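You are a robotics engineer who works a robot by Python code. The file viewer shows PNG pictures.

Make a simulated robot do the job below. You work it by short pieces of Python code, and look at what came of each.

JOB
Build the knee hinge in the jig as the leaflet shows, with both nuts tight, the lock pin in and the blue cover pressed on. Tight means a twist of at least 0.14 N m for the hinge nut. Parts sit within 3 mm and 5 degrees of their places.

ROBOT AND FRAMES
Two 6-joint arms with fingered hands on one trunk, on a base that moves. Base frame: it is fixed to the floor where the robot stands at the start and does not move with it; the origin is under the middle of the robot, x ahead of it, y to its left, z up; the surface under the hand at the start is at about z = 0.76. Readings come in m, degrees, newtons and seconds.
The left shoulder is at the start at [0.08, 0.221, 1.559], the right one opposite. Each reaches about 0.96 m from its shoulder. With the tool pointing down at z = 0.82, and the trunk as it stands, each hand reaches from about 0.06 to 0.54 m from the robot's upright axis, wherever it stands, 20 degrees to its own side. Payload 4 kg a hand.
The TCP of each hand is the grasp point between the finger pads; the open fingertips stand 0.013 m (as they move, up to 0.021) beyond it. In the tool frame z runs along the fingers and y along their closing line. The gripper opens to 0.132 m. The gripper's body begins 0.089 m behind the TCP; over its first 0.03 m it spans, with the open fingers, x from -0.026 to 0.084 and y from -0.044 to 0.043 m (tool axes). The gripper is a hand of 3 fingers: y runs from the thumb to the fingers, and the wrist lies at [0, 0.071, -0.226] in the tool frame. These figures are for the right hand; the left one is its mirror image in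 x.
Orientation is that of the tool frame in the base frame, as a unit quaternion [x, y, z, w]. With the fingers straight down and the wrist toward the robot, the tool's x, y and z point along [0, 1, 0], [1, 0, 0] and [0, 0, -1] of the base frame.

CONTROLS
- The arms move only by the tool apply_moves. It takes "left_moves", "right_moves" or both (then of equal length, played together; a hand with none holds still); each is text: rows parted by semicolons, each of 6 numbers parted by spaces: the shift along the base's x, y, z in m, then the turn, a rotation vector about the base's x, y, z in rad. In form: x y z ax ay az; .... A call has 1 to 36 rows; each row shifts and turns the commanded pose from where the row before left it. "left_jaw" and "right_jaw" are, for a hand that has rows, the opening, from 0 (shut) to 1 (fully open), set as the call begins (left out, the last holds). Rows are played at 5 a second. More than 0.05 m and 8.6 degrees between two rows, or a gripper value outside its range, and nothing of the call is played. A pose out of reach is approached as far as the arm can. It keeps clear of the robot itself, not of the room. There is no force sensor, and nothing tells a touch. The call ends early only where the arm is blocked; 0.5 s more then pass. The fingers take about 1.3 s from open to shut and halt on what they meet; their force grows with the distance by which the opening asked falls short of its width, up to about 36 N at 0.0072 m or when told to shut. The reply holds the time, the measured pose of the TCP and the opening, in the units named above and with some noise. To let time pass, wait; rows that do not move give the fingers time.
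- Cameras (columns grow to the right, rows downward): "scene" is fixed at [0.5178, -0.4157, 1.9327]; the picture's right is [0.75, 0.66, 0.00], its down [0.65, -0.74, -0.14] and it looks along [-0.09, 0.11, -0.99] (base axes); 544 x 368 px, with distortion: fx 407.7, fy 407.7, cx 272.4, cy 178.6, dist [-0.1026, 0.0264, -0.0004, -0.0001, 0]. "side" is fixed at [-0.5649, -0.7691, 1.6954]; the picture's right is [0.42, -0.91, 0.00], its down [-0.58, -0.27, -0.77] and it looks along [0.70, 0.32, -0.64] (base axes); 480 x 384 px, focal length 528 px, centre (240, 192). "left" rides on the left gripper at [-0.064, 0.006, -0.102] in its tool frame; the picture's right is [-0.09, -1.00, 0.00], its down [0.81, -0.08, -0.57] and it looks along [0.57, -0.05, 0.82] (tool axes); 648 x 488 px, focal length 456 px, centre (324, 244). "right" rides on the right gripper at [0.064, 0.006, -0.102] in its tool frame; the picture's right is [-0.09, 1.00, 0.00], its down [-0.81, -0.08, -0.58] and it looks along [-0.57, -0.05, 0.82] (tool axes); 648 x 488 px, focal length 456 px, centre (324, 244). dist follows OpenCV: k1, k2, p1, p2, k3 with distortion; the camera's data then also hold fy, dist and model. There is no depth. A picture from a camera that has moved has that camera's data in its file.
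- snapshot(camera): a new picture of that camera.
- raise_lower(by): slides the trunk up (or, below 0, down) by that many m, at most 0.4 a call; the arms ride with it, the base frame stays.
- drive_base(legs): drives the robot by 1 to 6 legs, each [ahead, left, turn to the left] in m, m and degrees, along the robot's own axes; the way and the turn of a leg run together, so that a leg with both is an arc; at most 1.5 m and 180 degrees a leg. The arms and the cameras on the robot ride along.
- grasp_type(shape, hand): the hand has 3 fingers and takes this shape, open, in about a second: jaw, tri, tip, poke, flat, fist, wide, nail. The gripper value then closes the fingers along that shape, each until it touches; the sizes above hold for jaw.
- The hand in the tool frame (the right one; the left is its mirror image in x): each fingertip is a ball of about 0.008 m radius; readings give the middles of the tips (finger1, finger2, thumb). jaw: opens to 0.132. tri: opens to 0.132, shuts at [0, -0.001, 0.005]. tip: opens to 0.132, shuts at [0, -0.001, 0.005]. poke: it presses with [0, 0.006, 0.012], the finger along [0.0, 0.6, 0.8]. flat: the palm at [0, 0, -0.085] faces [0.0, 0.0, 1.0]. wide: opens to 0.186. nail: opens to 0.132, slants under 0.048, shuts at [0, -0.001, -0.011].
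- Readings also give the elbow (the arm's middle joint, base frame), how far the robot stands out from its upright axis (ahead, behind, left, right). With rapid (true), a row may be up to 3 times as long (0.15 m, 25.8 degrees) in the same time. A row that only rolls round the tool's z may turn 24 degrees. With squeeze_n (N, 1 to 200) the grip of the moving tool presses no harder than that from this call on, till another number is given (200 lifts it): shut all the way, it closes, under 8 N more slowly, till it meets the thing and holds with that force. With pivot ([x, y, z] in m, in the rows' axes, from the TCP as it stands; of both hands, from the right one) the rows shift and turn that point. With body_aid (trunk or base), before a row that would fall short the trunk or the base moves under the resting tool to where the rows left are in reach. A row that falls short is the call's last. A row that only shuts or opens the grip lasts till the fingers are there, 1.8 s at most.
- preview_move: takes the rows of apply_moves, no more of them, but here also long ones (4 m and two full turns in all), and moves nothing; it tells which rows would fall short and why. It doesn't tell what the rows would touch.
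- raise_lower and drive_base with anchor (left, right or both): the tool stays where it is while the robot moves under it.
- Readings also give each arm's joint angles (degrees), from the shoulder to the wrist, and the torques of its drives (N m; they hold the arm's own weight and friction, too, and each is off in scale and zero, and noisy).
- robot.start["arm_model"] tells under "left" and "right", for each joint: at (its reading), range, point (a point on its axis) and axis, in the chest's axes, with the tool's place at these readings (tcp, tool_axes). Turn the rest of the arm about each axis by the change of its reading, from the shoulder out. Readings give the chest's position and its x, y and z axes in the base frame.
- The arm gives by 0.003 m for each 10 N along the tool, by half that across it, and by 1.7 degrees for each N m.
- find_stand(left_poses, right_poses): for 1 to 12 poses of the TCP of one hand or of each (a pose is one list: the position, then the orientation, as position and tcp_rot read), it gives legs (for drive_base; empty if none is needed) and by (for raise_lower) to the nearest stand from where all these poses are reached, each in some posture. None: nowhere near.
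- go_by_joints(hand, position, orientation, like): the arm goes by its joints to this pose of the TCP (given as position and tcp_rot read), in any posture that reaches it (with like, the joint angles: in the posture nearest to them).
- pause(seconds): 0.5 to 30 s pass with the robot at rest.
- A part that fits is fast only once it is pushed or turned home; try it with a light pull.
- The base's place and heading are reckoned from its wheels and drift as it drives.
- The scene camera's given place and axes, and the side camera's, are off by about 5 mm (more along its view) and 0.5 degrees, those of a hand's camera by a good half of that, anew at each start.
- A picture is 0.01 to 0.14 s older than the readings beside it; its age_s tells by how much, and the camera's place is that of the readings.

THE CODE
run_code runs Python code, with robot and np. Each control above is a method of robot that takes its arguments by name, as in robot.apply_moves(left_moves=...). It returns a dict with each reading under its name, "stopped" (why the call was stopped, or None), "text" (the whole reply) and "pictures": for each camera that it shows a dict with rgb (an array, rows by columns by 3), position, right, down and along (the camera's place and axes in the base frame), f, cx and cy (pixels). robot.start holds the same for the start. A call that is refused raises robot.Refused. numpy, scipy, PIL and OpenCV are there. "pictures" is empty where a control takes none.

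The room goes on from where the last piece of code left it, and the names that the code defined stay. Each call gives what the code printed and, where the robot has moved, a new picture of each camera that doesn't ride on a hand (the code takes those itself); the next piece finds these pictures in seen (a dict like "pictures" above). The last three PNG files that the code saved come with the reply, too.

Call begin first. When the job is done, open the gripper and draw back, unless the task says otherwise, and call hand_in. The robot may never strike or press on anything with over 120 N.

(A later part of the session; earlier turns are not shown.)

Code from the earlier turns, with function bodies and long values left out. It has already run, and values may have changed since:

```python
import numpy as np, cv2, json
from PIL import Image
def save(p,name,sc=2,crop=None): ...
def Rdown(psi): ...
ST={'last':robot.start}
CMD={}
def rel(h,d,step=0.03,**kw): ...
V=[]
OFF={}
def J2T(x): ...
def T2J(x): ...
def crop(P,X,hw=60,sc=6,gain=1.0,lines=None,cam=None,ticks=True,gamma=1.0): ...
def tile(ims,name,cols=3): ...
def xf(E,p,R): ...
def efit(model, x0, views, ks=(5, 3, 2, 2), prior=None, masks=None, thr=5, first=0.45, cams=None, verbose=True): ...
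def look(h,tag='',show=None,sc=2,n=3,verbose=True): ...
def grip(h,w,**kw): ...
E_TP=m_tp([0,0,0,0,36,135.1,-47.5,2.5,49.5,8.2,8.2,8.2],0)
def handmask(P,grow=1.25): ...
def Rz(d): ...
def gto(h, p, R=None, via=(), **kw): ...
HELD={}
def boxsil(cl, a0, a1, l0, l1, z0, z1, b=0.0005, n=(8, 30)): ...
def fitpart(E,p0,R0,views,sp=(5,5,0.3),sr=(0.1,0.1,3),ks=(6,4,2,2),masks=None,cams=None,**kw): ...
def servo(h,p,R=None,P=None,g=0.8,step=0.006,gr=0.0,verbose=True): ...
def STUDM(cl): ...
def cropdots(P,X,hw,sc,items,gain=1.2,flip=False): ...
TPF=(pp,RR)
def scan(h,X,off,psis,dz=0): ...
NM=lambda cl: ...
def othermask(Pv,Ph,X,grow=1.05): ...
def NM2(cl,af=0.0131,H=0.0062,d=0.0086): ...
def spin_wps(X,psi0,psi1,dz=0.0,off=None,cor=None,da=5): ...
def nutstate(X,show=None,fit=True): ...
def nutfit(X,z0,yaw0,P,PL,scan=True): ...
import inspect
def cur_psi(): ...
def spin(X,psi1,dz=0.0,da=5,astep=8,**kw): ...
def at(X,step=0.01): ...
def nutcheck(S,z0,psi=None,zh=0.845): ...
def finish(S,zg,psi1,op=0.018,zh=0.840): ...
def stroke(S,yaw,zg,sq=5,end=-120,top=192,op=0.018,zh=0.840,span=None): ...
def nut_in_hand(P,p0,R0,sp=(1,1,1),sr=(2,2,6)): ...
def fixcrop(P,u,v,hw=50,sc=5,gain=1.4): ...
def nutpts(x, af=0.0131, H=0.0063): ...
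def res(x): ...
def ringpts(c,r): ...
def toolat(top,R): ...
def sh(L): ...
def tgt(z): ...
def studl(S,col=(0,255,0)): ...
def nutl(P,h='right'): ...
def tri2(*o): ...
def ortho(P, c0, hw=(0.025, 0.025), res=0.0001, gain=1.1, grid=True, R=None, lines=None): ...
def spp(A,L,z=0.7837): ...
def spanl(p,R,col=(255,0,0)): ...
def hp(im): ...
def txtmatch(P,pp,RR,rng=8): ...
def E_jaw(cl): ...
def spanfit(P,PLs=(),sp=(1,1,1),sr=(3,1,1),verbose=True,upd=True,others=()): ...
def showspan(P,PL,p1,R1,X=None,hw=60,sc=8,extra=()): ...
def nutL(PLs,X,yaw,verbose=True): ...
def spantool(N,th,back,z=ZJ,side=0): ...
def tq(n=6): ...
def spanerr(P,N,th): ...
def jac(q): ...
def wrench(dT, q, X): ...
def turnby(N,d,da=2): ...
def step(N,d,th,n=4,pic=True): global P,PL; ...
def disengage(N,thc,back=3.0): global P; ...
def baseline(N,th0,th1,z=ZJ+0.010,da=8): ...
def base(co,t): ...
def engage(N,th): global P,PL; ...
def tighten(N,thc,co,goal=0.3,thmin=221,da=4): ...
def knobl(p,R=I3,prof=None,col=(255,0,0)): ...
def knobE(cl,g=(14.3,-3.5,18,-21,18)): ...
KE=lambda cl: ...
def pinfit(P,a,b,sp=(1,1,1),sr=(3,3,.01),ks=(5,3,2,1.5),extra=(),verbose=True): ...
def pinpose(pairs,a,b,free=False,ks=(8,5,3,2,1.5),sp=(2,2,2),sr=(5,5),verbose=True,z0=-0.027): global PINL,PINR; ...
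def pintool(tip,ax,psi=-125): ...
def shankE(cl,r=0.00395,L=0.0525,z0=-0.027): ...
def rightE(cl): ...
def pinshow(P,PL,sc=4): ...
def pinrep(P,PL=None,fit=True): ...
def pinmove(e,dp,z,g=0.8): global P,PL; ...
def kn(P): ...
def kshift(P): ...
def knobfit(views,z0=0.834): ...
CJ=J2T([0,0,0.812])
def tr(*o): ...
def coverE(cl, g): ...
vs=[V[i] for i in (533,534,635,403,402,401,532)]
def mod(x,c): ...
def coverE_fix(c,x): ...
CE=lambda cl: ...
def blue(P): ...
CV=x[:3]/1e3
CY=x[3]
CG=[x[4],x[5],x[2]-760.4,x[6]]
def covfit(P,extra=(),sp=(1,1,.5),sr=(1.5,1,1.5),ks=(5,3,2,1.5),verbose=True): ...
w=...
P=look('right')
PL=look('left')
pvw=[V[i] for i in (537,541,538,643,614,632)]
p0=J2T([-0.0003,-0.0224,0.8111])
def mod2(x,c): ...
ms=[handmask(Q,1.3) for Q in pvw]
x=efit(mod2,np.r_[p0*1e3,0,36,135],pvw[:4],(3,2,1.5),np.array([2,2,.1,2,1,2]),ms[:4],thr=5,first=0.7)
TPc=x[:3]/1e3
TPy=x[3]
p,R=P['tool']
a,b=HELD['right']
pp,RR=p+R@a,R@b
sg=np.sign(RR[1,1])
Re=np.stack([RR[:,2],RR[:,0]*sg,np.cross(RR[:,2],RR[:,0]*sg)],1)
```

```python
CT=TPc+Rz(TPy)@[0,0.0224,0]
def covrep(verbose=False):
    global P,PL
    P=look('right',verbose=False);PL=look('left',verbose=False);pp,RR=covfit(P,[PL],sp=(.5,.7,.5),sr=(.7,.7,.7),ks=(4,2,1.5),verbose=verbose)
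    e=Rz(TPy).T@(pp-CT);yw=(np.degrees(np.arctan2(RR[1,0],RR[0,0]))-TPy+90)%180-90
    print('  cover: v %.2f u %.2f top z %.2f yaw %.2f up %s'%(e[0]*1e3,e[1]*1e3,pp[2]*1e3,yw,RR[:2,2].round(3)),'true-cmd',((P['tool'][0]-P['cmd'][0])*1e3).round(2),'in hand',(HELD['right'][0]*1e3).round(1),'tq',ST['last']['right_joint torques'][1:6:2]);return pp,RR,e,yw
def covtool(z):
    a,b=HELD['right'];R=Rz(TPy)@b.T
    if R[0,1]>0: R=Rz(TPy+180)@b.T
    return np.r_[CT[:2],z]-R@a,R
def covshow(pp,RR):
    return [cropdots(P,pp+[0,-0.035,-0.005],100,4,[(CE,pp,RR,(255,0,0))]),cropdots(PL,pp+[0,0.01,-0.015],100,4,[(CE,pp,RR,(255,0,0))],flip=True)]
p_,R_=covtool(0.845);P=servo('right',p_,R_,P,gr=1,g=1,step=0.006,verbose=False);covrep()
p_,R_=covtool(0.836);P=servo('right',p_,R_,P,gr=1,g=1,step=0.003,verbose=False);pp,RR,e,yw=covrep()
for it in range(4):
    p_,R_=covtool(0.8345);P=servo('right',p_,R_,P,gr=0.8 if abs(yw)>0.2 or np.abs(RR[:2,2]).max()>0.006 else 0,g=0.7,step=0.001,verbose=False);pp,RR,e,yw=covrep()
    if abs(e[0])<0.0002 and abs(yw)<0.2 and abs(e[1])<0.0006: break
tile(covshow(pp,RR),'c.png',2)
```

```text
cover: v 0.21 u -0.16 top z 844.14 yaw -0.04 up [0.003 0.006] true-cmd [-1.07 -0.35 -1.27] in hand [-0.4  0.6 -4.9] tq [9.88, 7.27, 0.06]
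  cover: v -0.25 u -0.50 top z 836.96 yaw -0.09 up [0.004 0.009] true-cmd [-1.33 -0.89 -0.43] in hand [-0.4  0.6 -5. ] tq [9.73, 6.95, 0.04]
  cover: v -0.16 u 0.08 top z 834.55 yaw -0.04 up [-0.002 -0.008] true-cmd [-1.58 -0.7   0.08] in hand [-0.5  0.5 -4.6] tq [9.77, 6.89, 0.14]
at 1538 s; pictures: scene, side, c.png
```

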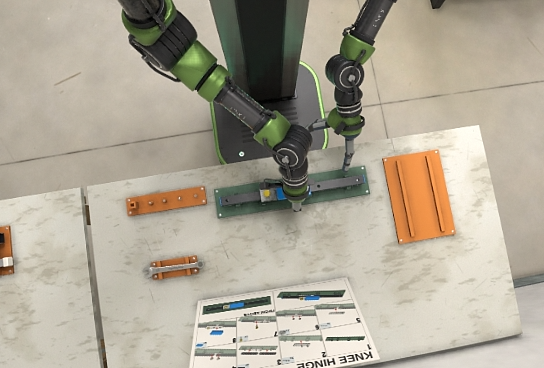

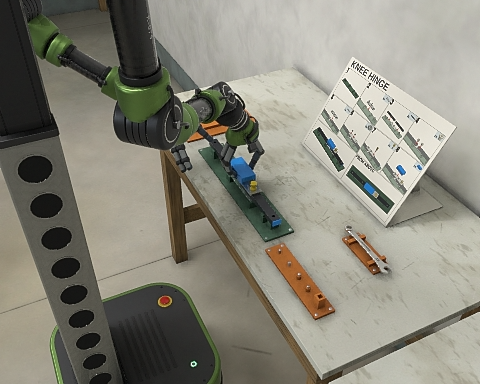

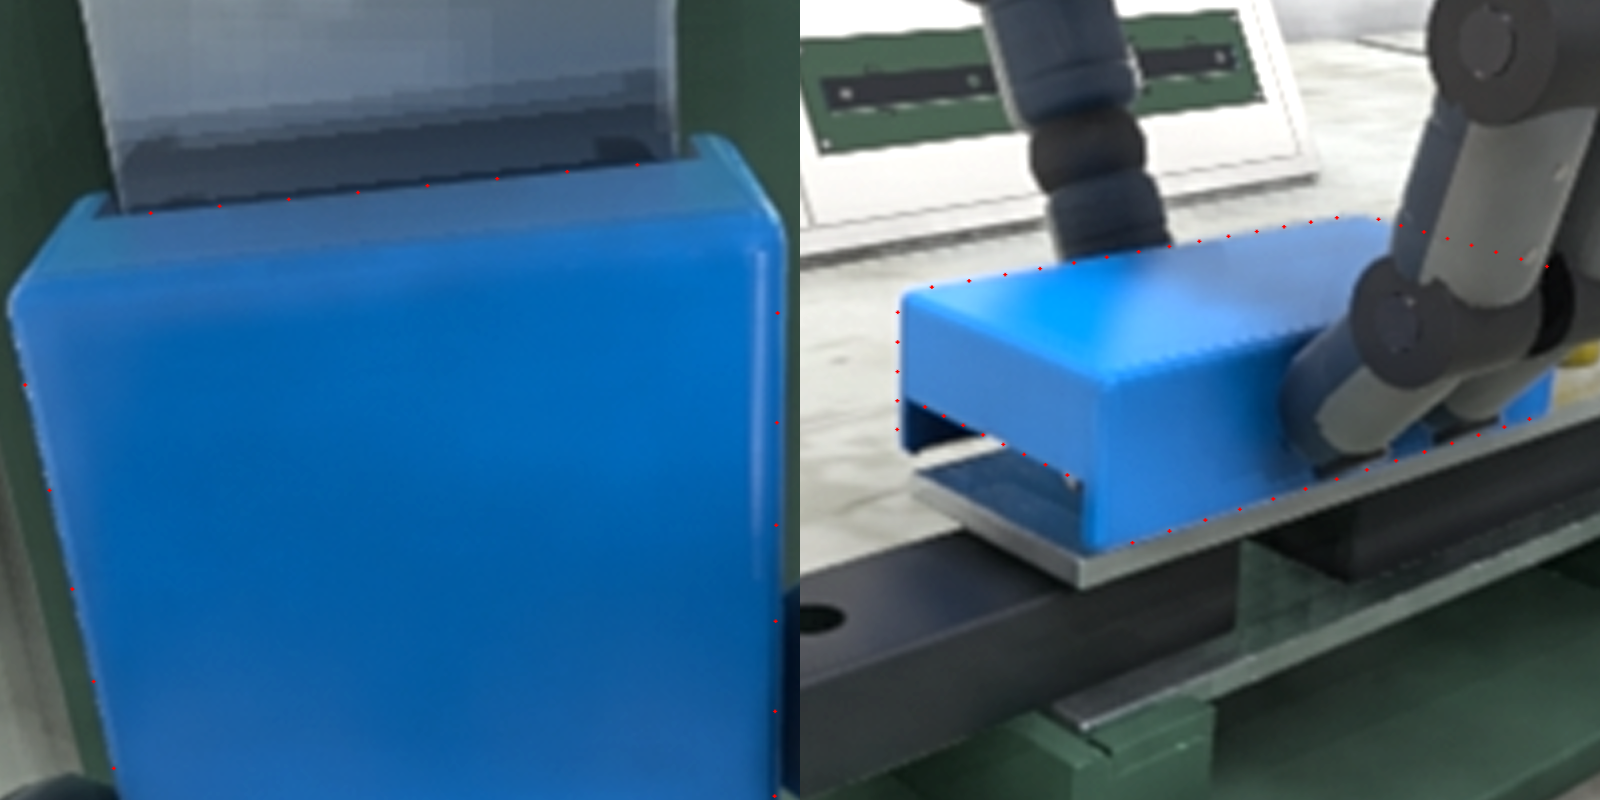

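```python
z0=(P['tool'][0]-P['cmd'][0])[2];h0=HELD['right'][0][2]
for k in range(7):
    rel('right',np.r_[-0.5*(Rz(TPy)@e)[:2],-0.0015],0.001,quiet=True);pp,RR,e,yw=covrep()
    if (P['tool'][0]-P['cmd'][0])[2]-z0>0.0016 or abs(HELD['right'][0][2]-h0)>0.0012 or np.abs(RR[:2,2]).max()>0.03: break
tile(covshow(pp,RR),'c.png',2)
```

```text
cover: v 0.34 u 0.69 top z 833.14 yaw -0.34 up [0.004 0.   ] true-cmd [-1.03 -0.09 -0.02] in hand [-0.5  0.6 -4.8] tq [9.8, 7.13, 0.14]
  cover: v -0.16 u 0.35 top z 832.87 yaw -0.10 up [0.    0.002] true-cmd [-1.39 -0.04  0.99] in hand [-0.5  0.6 -5. ] tq [9.15, 7.02, 0.2]
  cover: v 0.03 u -0.05 top z 830.34 yaw -0.26 up [-0.005 -0.008] true-cmd [-1.31 -0.25  0.24] in hand [-0.5  0.5 -4.7] tq [10.0, 6.92, 0.23]
  cover: v 0.31 u 0.13 top z 829.01 yaw -0.33 up [-0.003 -0.009] true-cmd [-1.16 -0.18  0.53] in hand [-0.6  0.4 -4.6] tq [10.41, 7.16, 0.32]
  cover: v 0.26 u -0.09 top z 827.68 yaw -0.06 up [-0.003 -0.012] true-cmd [-0.91 -0.26  0.59] in hand [-0.5  0.5 -4.7] tq [8.92, 7.08, 0.24]
  cover: v 0.16 u -0.33 top z 825.68 yaw -0.00 up [-0.004 -0.001] true-cmd [-1.   -0.63 -0.14] in hand [-0.6  0.4 -4.9] tq [9.55, 6.78, 0.21]
  cover: v 0.13 u -0.36 top z 825.73 yaw -0.01 up [-0.002  0.   ] true-cmd [-0.97 -0.75  1.32] in hand [-0.5  0.4 -5. ] tq [7.86, 6.34, 0.37]
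at 1543 s; pictures: scene, side, c.png
```

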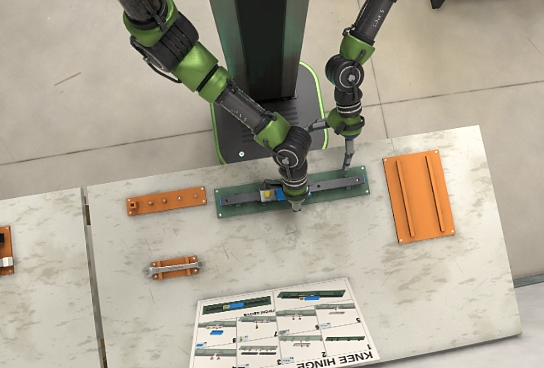

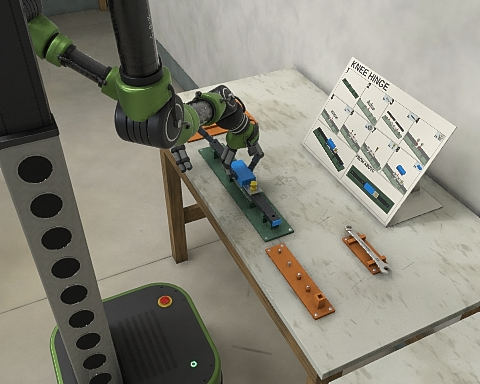

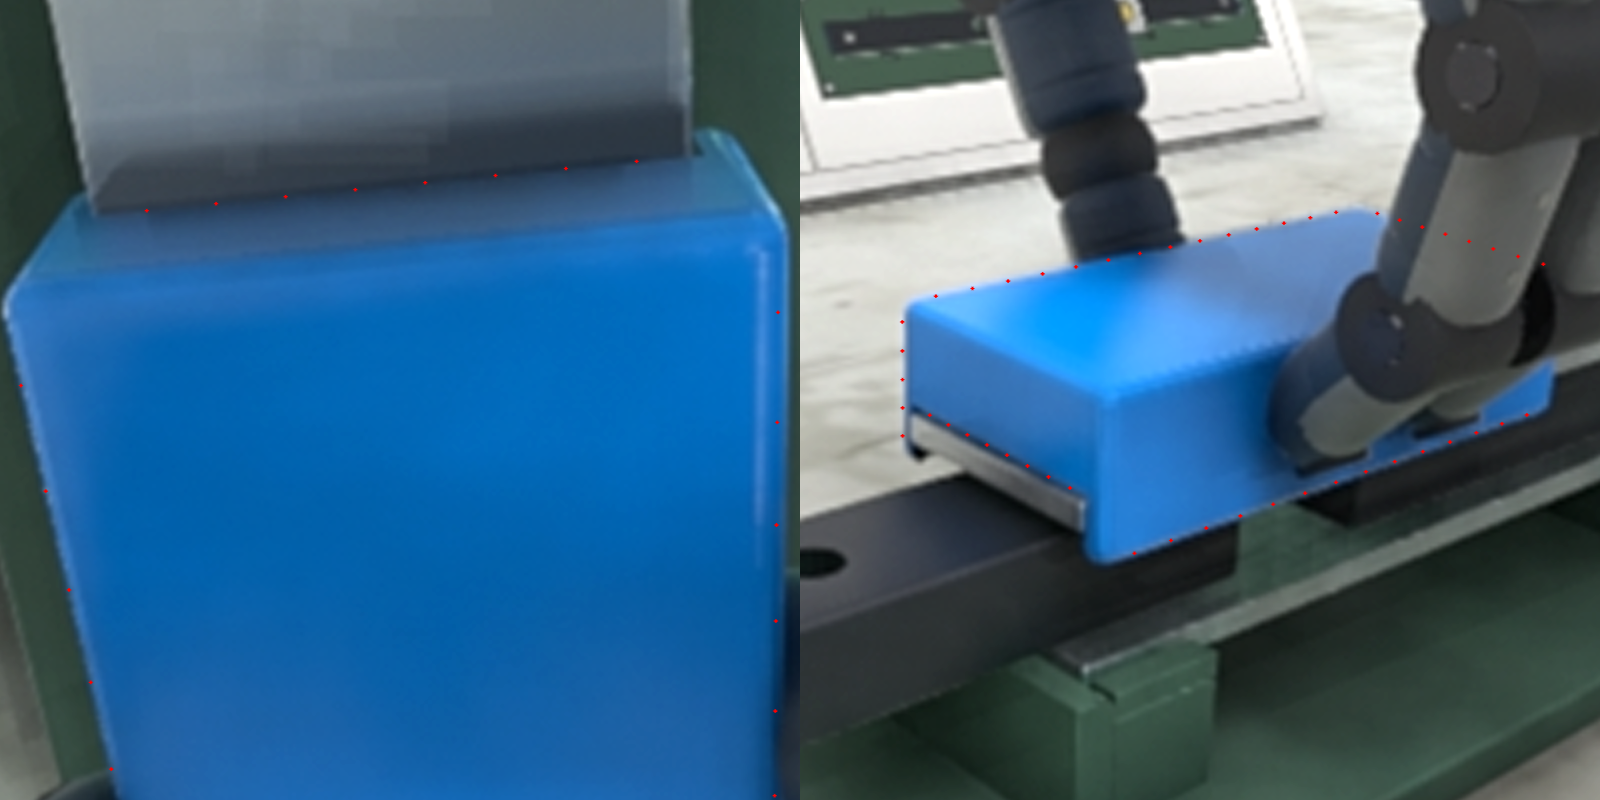

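```python
rel('right',[0,0,0.0007],quiet=True);grip('right',0.06,n=4)
rel('right',[0,0,0.035],0.007,quiet=True)
CP,CR=pp.copy(),RR.copy()
def covstat(useR=True,verbose=True):
    global P,PL,CP,CR
    P=look('right',verbose=False);PL=look('left',verbose=False);vs_=[P,PL] if useR else [PL]
    ms=[handmask(P,1.2),othermask(PL,P,CP+[0.02,-0.02,0],1.25)|handmask(PL,1.1)][0 if useR else 1:]
    CP,CR=fitpart(CE,CP,CR,[blue(Q) for Q in vs_],sp=(.5,.5,1),sr=(.7,.7,.5),ks=(4,2,1.5),masks=ms,thr=8,first=0.9,verbose=False)
    e=Rz(TPy).T@(CP-CT);yw=(np.degrees(np.arctan2(CR[1,0],CR[0,0]))-TPy+90)%180-90
    print('  cover: v %.2f u %.2f top z %.2f yaw %.2f up %s'%(e[0]*1e3,e[1]*1e3,CP[2]*1e3,yw,CR[:2,2].round(3)),'TCP z %.2f'%(P['tool'][0][2]*1e3),'true-cmd',((P['tool'][0]-P['cmd'][0])*1e3).round(2),'tq',ST['last']['right_joint torques'][1:6:2])
def endpic(): return np.ascontiguousarray(crop(PL,CT+[0,0.045,0.004],45,6,1.3,ticks=False)[::-1,::-1])
covstat();out=[endpic()]
grip('right',0.004,n=6,squeeze_n=20)
OFF['right']=np.array([-0.001,-0.0005,0.0002]);R=Rdown(180+TPy)
gto('right',np.r_[CP[:2],CP[2]+0.0145+0.002],R,step=0.006,quiet=True);covstat();T0_=tq(3).mean(0)
for k in range(5):
    rel('right',[0,0,-0.002],0.001,quiet=True);covstat()
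out+=[endpic()];tile(out,'c.png',2);save(np.ascontiguousarray(PL['rgb'][::-1,::-1]),'l.png',1.5);print(P['tips'])
```

```text
r t=1545.0 p=[0.5578 0.0874 0.8201] yaw=179.6 z=[-0.008  0.011 -1.   ] err_mm=[-1.1 -0.8  0. ] err_deg=[-0.3  0.1 -0.2] w=0.0595 q=[ -45   -2    0   74  -37  -48 -115] ch=1.567 stop=None
  tips [[0.0121, 0.0382, 0.0055], [-0.0123, 0.038, 0.0061], [-0.0005, -0.0389, 0.004]]
  cover: v -0.31 u -0.40 top z 825.88 yaw -0.16 up [-0.004  0.001] TCP z 854.49 true-cmd [-1.01 -0.84 -0.6 ] tq [8.33, 7.44, 0.1]
r t=1549.6 p=[0.5561 0.0876 0.8549] yaw=179.6 z=[-0.008  0.011 -1.   ] err_mm=[-2.8 -0.7 -0.2] err_deg=[-0.3  0.1 -0.2] w=0.0033 q=[ -45   -5    0   83  -34  -53 -120] ch=1.567 stop=None
  tips [[0.0118, 0.0099, 0.0045], [-0.0127, 0.0105, 0.0063], [0.0, -0.0118, 0.0044]]
  cover: v 0.17 u -0.38 top z 825.74 yaw -0.03 up [-0.001 -0.   ] TCP z 842.04 true-cmd [-1.32  0.03 -0.14] tq [9.42, 7.13, 0.22]
  cover: v -0.12 u -0.31 top z 825.83 yaw -0.37 up [-0.001  0.002] TCP z 840.21 true-cmd [-0.93 -0.33  0.02] tq [9.61, 6.95, 0.23]
  cover: v -0.16 u -0.36 top z 825.81 yaw -0.34 up [-0.004  0.003] TCP z 839.90 true-cmd [-1.03 -0.31  1.72] tq [7.21, 5.36, 0.08]
  cover: v -0.22 u -0.28 top z 825.73 yaw -0.42 up [-0.001  0.002] TCP z 839.57 true-cmd [-1.25 -0.29  3.39] tq [6.83, 4.83, 0.19]
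  cover: v -0.17 u -0.33 top z 825.73 yaw -0.36 up [-0.001  0.003] TCP z 839.40 true-cmd [-1.27 -0.24  5.22] tq [4.85, 3.75, 0.46]
  cover: v 0.25 u -0.30 top z 825.58 yaw -0.07 up [0. 0.] TCP z 839.45 true-cmd [-0.48 -0.22  7.26] tq [3.71, 2.67, 0.3]
[[ 0.0125  0.0113  0.0046]
 [-0.0121  0.0103  0.0052]
 [ 0.     -0.0105  0.0032]]
at 1556 s; pictures: scene, side, c.png, l.png
```

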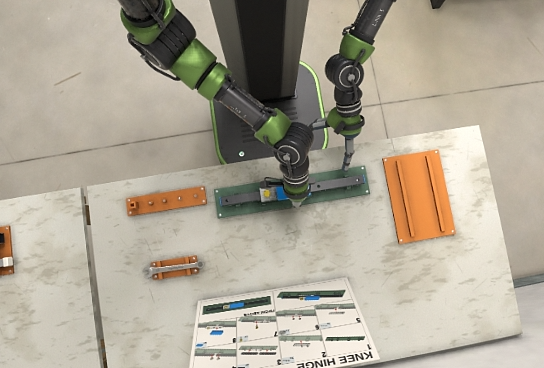

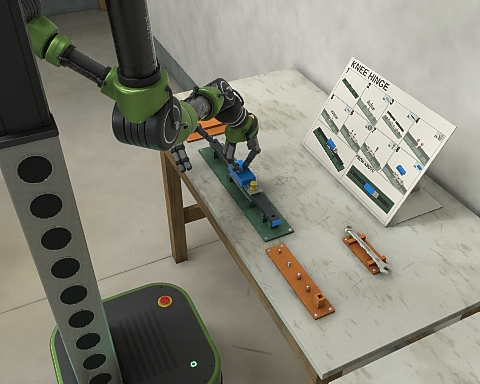

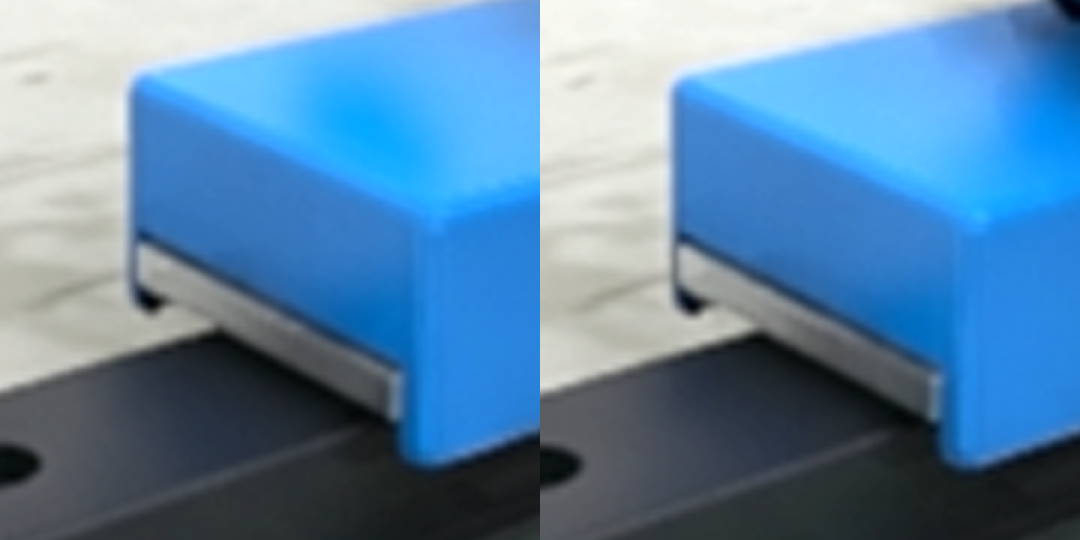

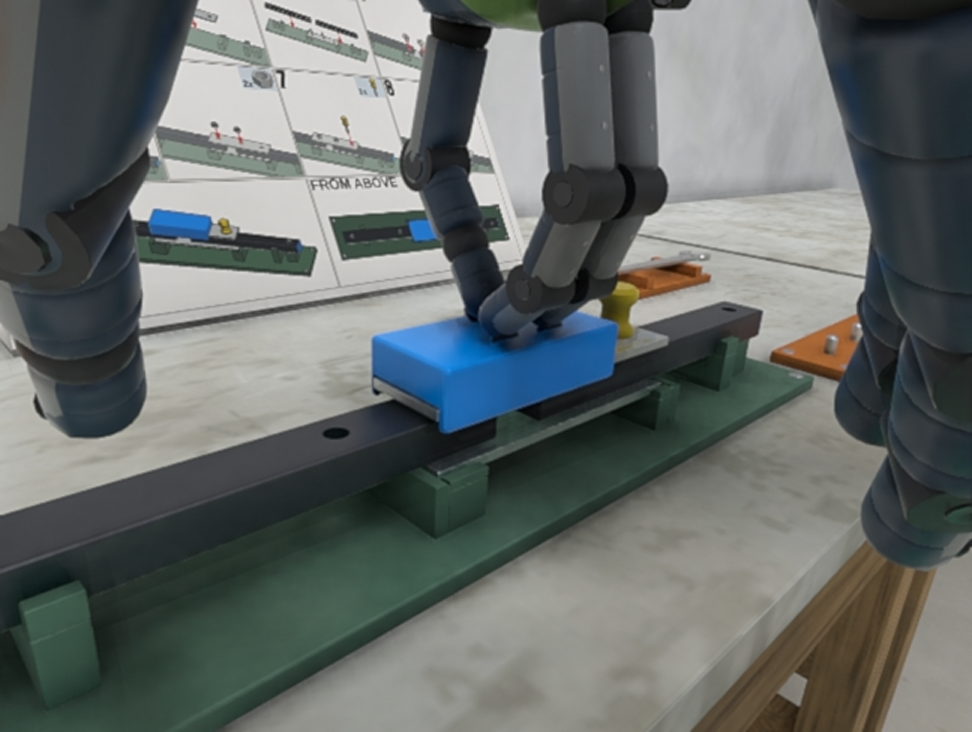

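```python
covstat()
endpic()
print(tq(5))
```

```text
  cover: v 0.27 u -0.34 top z 825.60 yaw -0.06 up [ 0. -0.] TCP z 839.46 true-cmd [-0.46 -0.23  7.27] tq [3.71, 2.67, 0.3]
[[-1.19  3.13  1.13  3.08  0.75  0.45  0.31]
 [-0.91  3.22  1.07  2.53  0.82  0.53  0.28]
 [-1.11  3.95  0.86  2.77  0.71  0.43  0.26]
 [-1.35  3.84  1.11  2.85  0.64  0.39  0.37]
 [-1.3   3.74  0.77  2.82  0.74  0.37  0.31]]
at 1559 s; pictures: scene, side
```

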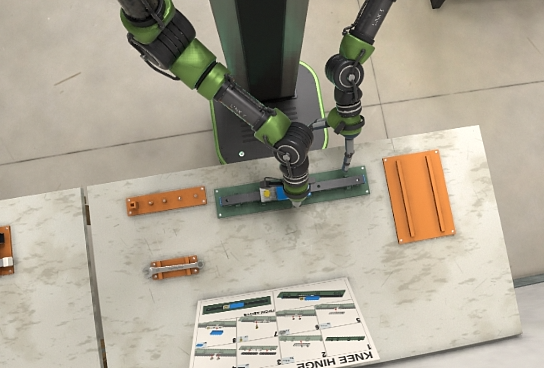

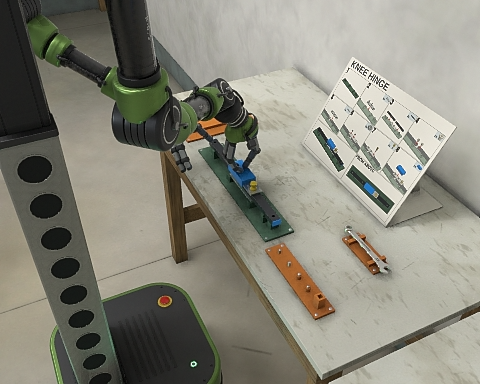

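```python
ims=[endpic()]
for i in range(3):
    rel('right',[0,0,-0.002],0.001,quiet=True)
    covstat()
    ims.append(endpic())
    print('   tips',np.array(ST['last']['right_fingertips']).round(4).tolist(), ST['last'].get('stopped'))
tile(ims,'ends.png',2)
save(PL,'pl.png',1.5)
```

```text
cover: v -0.04 u -0.24 top z 825.74 yaw -0.35 up [0.    0.003] TCP z 839.46 true-cmd [-0.85 -0.11  9.28] tq [3.02, 1.44, 0.54]
   tips [[0.0123, 0.0085, 0.0053], [-0.0121, 0.0103, 0.0052], [-0.0002, -0.0109, 0.0039]] None
  cover: v 0.36 u -0.18 top z 825.57 yaw -0.06 up [0.001 0.001] TCP z 839.30 true-cmd [-0.92 -0.05 11.11] tq [1.4, 0.16, 0.61]
   tips [[0.0123, 0.0085, 0.0053], [-0.0121, 0.0103, 0.0052], [-0.0002, -0.0109, 0.0039]] None
  cover: v 0.14 u 0.41 top z 825.66 yaw 0.38 up [ 0.006 -0.006] TCP z 835.00 true-cmd [-2.28  1.43  8.81] tq [-0.18, -0.18, 0.72]
   tips [[0.0123, 0.0085, 0.0053], [-0.0121, 0.0103, 0.0052], [-0.0002, -0.0109, 0.0039]] None
at 1561 s; pictures: scene, side, ends.png, pl.png
```

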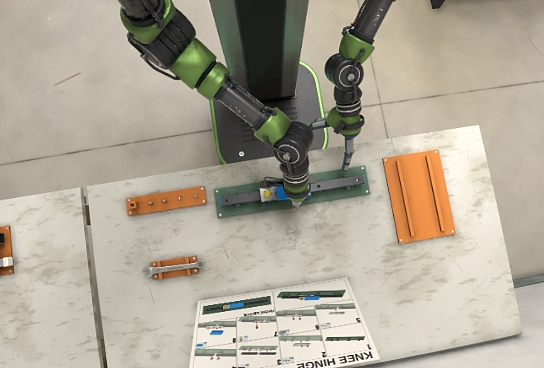

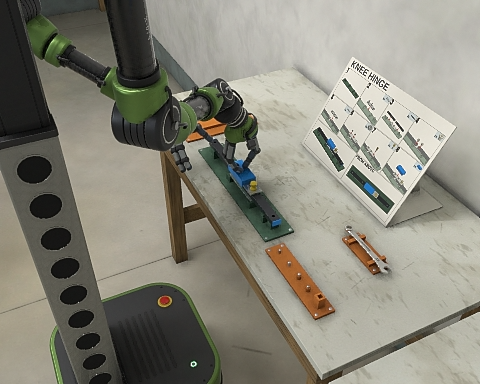

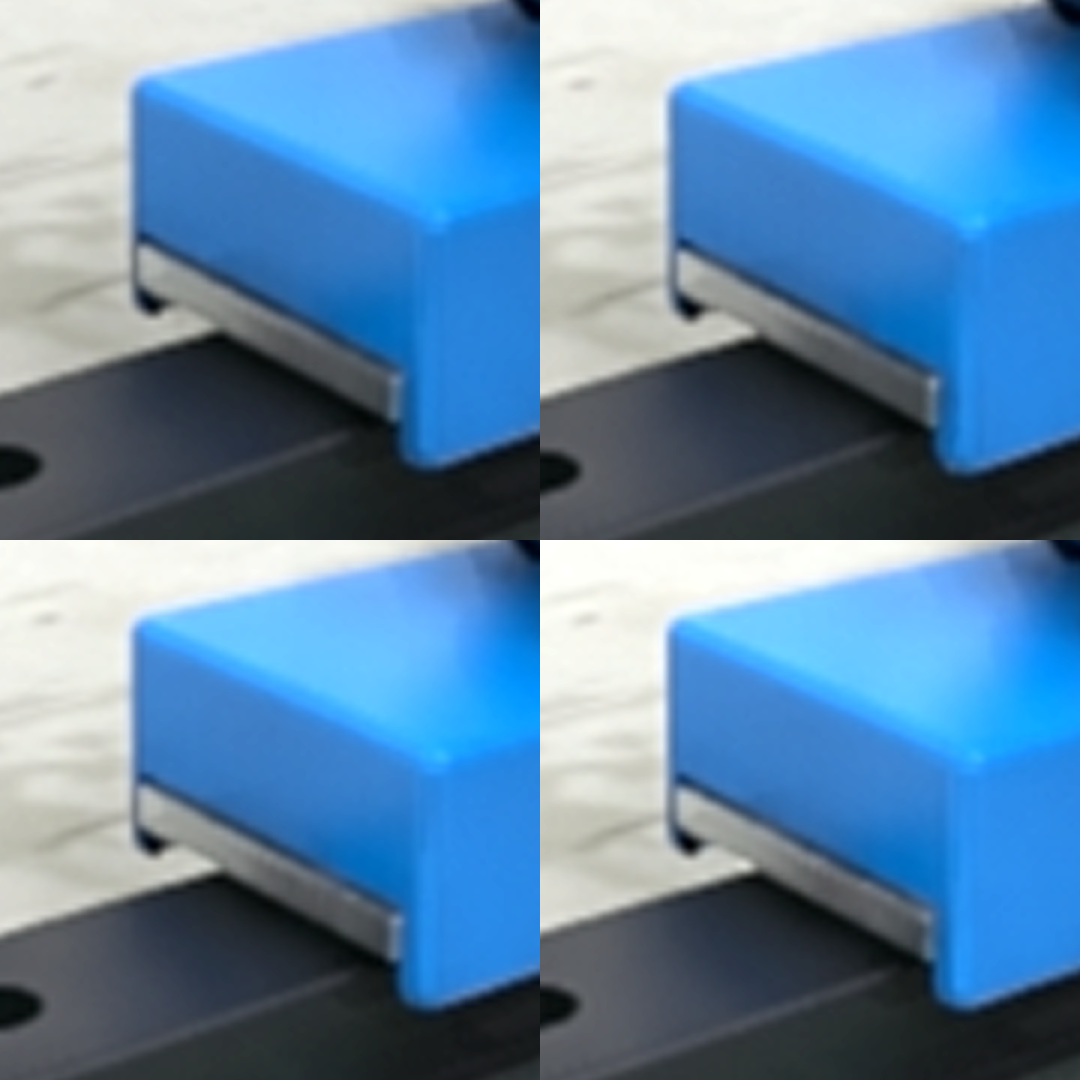

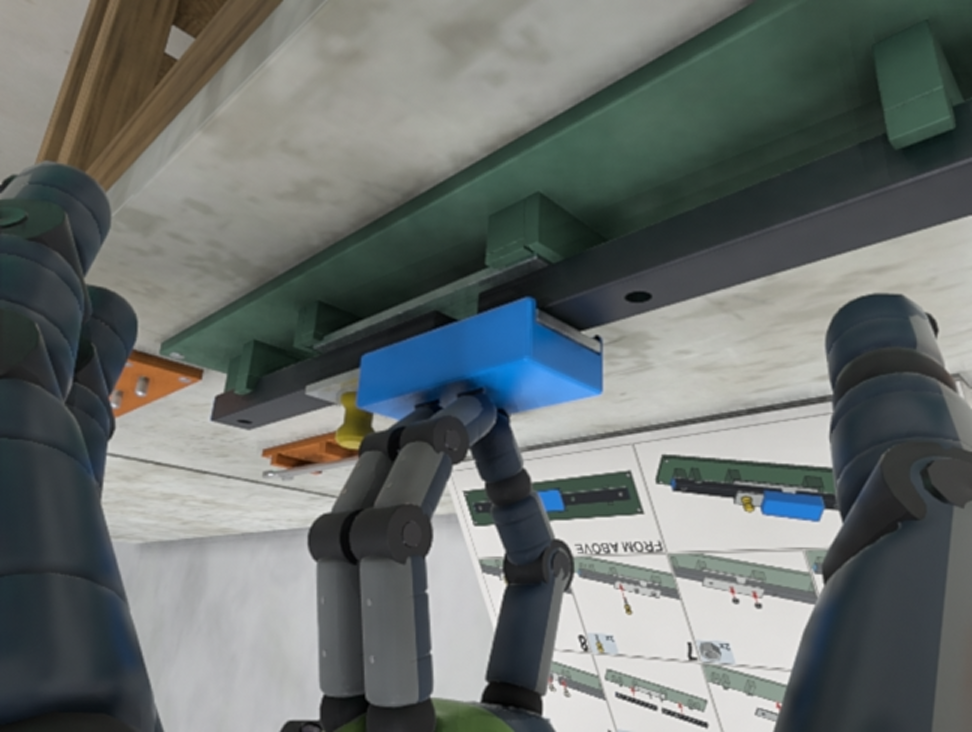

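```python
r=robot.pause(seconds=0.5);ST['last']=r
print(r['text'][:1500])
P=look('right');print(P['tool'][0],P['cmd'][0],P['nloc'])
save(P,'p.png',1.5)
covstat()
```

```text
time: 1561.6
left_position: [0.4752, -0.1588, 0.8514]
left_tcp_rot: [0.686, -0.664, 0.214, 0.206]
left_width: 0.1318
left_shape: jaw
left_fingertips: [[-0.0123, 0.0737, 0.0053], [0.0122, 0.0744, 0.0053], [0.0006, -0.0742, 0.0036]]
left_joint angles: [-37.1, -34.6, 0.0, 95.5, -62.6, -38.2, -44.2]
left_joint torques: [-0.24, -3.3, 0.31, 10.54, -0.21, -0.21, 0.28]
left_elbow: [0.3388, 0.2401, 1.2342]
right_position: [0.4838, -0.291, 0.8401]
right_tcp_rot: [-0.42, 0.908, -0.005, 0.004]
right_width: 0.004
right_shape: jaw
right_fingertips: [[0.012, 0.0108, 0.0052], [-0.0121, 0.0103, 0.0052], [-0.0002, -0.0109, 0.0039]]
right_joint angles: [-45.5, -3.6, 0.0, 78.5, -37.0, -50.6, -116.3]
right_joint torques: [-2.27, -0.34, 0.9, -0.39, 1.62, 0.79, 0.75]
right_elbow: [0.1089, -0.273, 1.1895]
trunk travel left (down, up): [-0.819, 0.021]
robot x, y, heading: [0.1764, -0.055, -40.4]
stands out: [0.442, 0.29, 0.409, 0.323]
chest position: [0.1747, -0.0544, 1.5673]
chest axes: [[0.7654, -0.6436, 0.0019], [0.6436, 0.7654, 0.0004], [-0.0017, 0.0009, 1.0]]
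#689 right n=21 e=0.24 d=[-1.22  1.98  1.95  0.04  0.05 -0.03] tool=[556.07  89.89 834.97] true-cmd=[-2.15  1.5   8.79] [ 0.1  -0.59 -0.01]
[0.5561 0.0899 0.835 ] [0.5582 0.0884 0.8262] 21
  cover: v -0.03 u 0.45 top z 825.78 yaw 0.48 up [ 0.006 -0.005] TCP z 834.80 true-cmd [-2.21  1.5   8.61] tq [-0.34, -0.39, 0.79]
at 1562 s; pictures: scene, side, p.png
```

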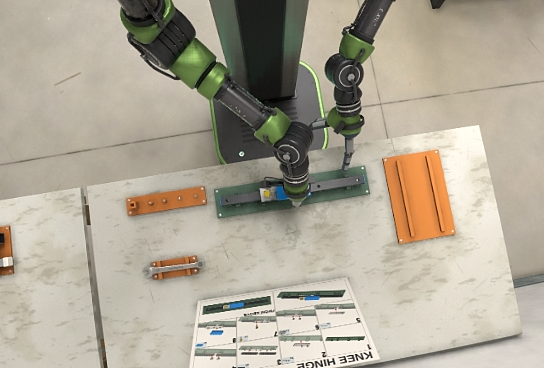

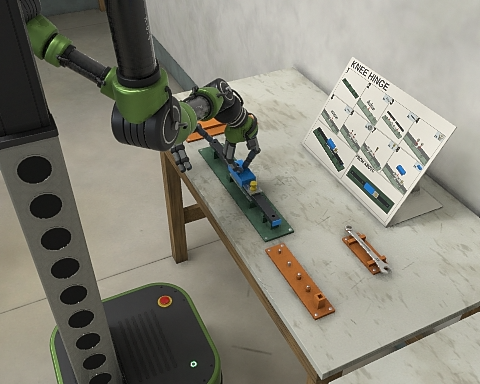

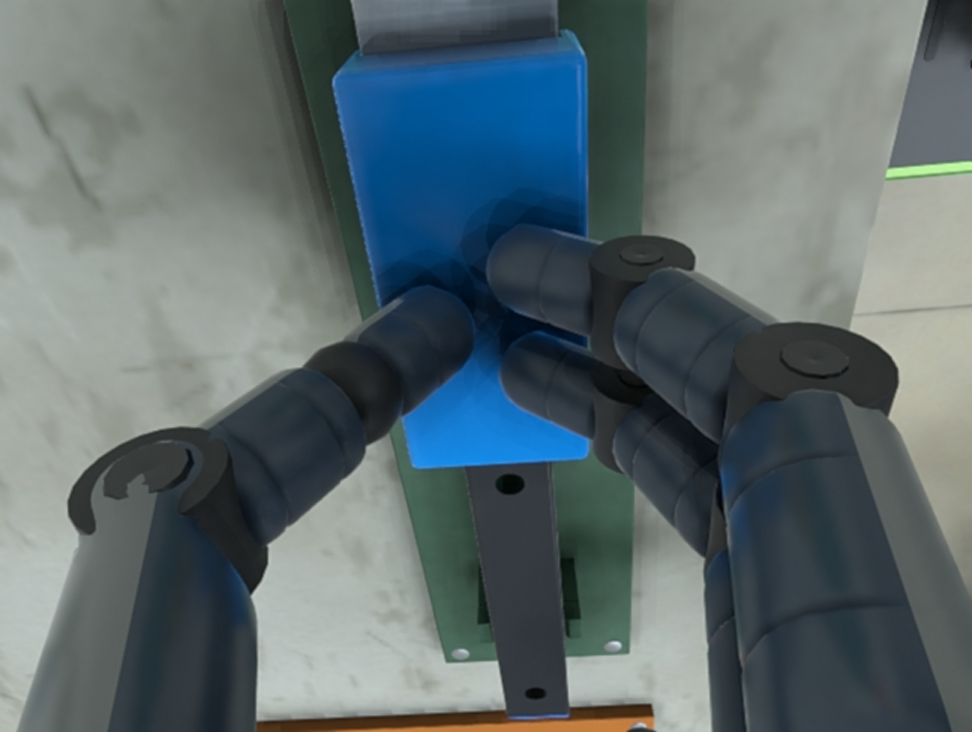

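```python
rel('right',[0,0,0.013],0.003,quiet=True)
covstat()
rel('right',[0,0,0.012],0.004,quiet=True)
covstat()
ims=[endpic()]
print(P['tool'][0],P['cmd'][0],P['nloc'],OFF['right'])
save(P,'p.png',1.5)
tile(ims,'ends.png',1)
```

```text
cover: v 0.35 u -0.11 top z 825.67 yaw 0.00 up [ 0.001 -0.001] TCP z 841.24 true-cmd [-2.42  0.09  2.05] tq [7.2, 6.2, 0.2]
  cover: v 0.33 u -0.14 top z 825.70 yaw -0.04 up [-0.002 -0.   ] TCP z 850.55 true-cmd [-1.41 -0.06 -0.64] tq [8.39, 7.46, 0.02]
[0.5568 0.0883 0.8505] [0.5582 0.0884 0.8512] 293 [-0.001  -0.0005  0.0002]
at 1564 s; pictures: scene, side, p.png, ends.png
```

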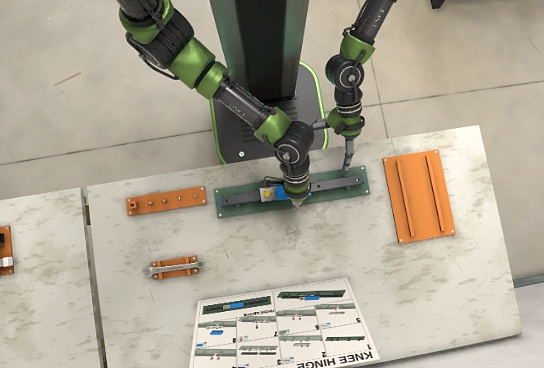

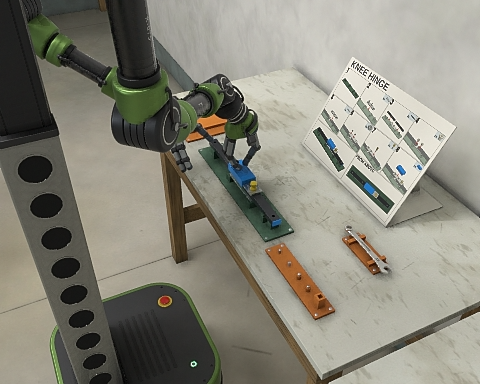

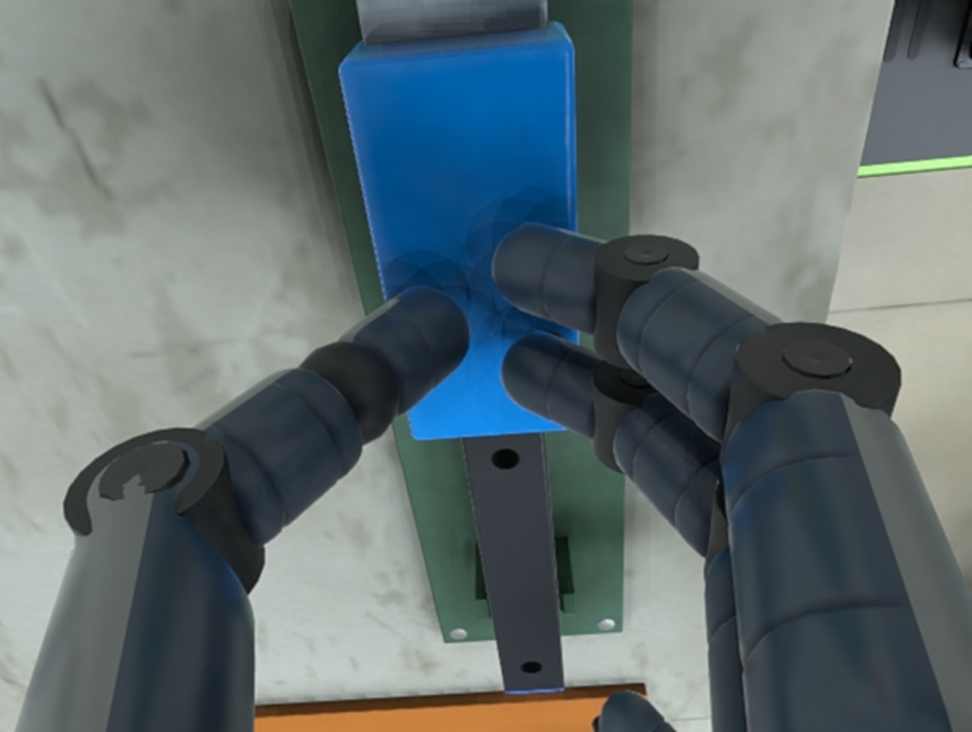

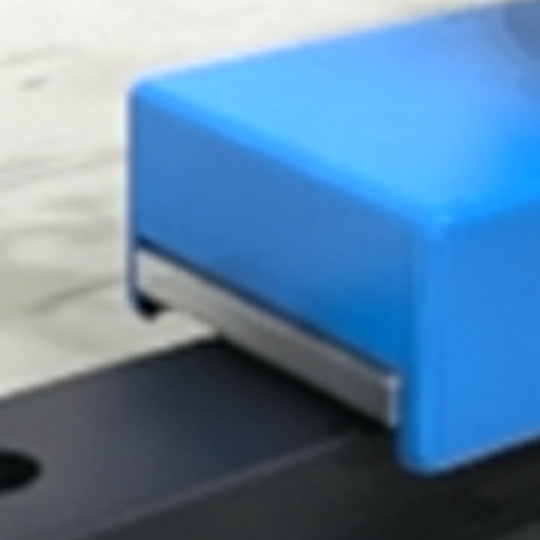

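```python
grip('right',0.062,n=4,squeeze_n=2)
P=look('right')
Rc=Rdown(180+TPy)
print(Rc.round(3),CMD['right'][1].round(3),CT)
gto('right',[CT[0],CT[1],0.838],CMD['right'][1],step=0.005,quiet=True)
covstat()
save(P,'p.png',1.3);save(PL,'pl.png',1.3)
```

```text
r t=1565.9 p=[0.5568 0.0875 0.8503] yaw=179.6 z=[ 0.  0. -1.] err_mm=[-1.4 -0.9 -0.9] err_deg=[0. 0. 0.] w=0.0615 q=[ -46   -4    0   82  -35  -53 -118] ch=1.566 stop=None
  tips [[0.012, 0.039, 0.0052], [-0.0119, 0.0384, 0.0052], [-0.0005, -0.0393, 0.0033]]
#696 right n=396 e=0.06 d=[-0.15  0.84 -0.39 -0.04  0.07 -0.09] tool=[557.04  88.34 850.47] true-cmd=[-1.17 -0.05 -0.71] [-0.05  0.03 -0.07]
[[-0.007 -1.     0.   ]
 [-1.     0.007  0.   ]
 [-0.     0.    -1.   ]] [[-0.007 -1.    -0.   ]
 [-1.     0.007 -0.   ]
 [ 0.    -0.    -1.   ]] [0.5575 0.0883 0.8108]
  cover: v 0.03 u -0.15 top z 825.86 yaw -0.32 up [-0.003  0.002] TCP z 837.13 true-cmd [-0.96 -0.56 -0.67] tq [9.21, 7.24, 0.19]
at 1567 s; pictures: scene, side, p.png, pl.png
```

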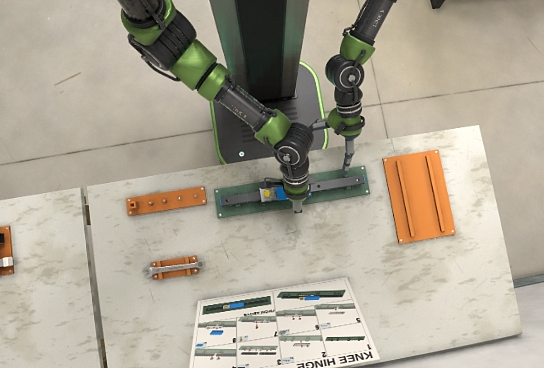

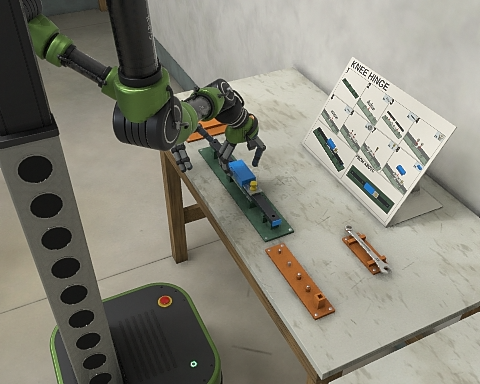

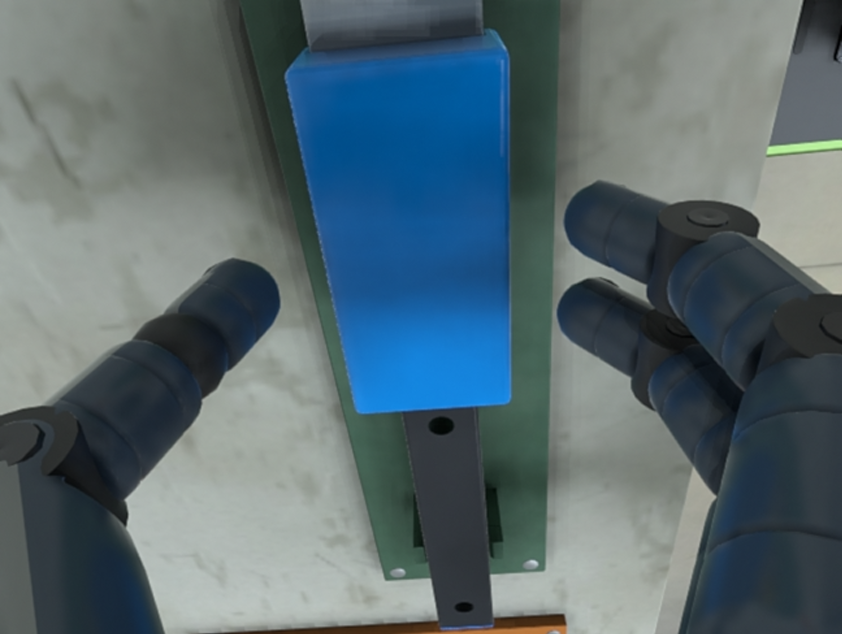

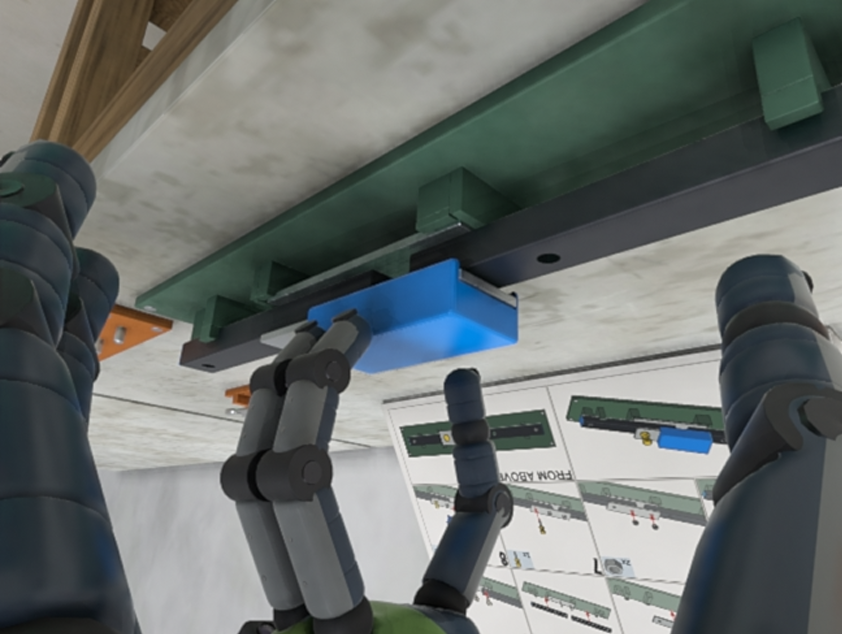

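```python
gto('right',[CT[0],CT[1],0.823],CMD['right'][1],step=0.005,quiet=True)
P=servo('right',[CT[0],CT[1],0.823],CMD['right'][1])
grip('right',0.0,n=6,squeeze_n=3)
covstat(); ims=[endpic()]
T0=tq(3).mean(0)
for i in range(3):
    rel('right',[0,0,0.0012],0.0006,quiet=True)
    covstat(); ims.append(endpic())
    print('    w',ST['last']['right_width'])
    if CP[2]>0.8272: break
tile(ims,'ends.png',2)
save(PL,'pl.png',1.3)
```

```text
servo err [ 0.08 -0.12 -0.21] [-0.05  0.02 -0.08] n 240 true-cmd [-0.67 -0.52 -0.71]
r t=1570.9 p=[0.5573 0.0882 0.8222] yaw=179.6 z=[ 0.  0. -1.] err_mm=[-1.  -0.5 -1.3] err_deg=[0. 0. 0.] w=0.0390 q=[ -45   -3    0   75  -38  -49 -115] ch=1.566 stop=None
  tips [[0.0124, 0.0266, 0.0046], [-0.0121, 0.0267, 0.0048], [0.0, -0.0288, 0.0041]]
  cover: v 0.29 u -0.14 top z 825.81 yaw 0.01 up [0.    0.001] TCP z 822.69 true-cmd [-0.84 -0.62 -0.81] tq [9.44, 7.05, 0.15]
  cover: v 0.26 u -0.17 top z 825.84 yaw 0.04 up [-0.  0.] TCP z 823.16 true-cmd [-1.04 -0.48 -1.54] tq [10.02, 8.27, 0.15]
    w 0.039
  cover: v 0.19 u -0.14 top z 825.87 yaw 0.04 up [-0.     0.002] TCP z 823.37 true-cmd [-1.01 -0.42 -2.53] tq [12.18, 8.5, 0.29]
    w 0.0388
  cover: v 0.20 u -0.17 top z 825.79 yaw 0.04 up [-0.004 -0.001] TCP z 824.48 true-cmd [-1.02 -0.56 -2.62] tq [10.59, 8.52, 0.1]
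    w 0.0388
at 1574 s; pictures: scene, side, ends.png, pl.png
```

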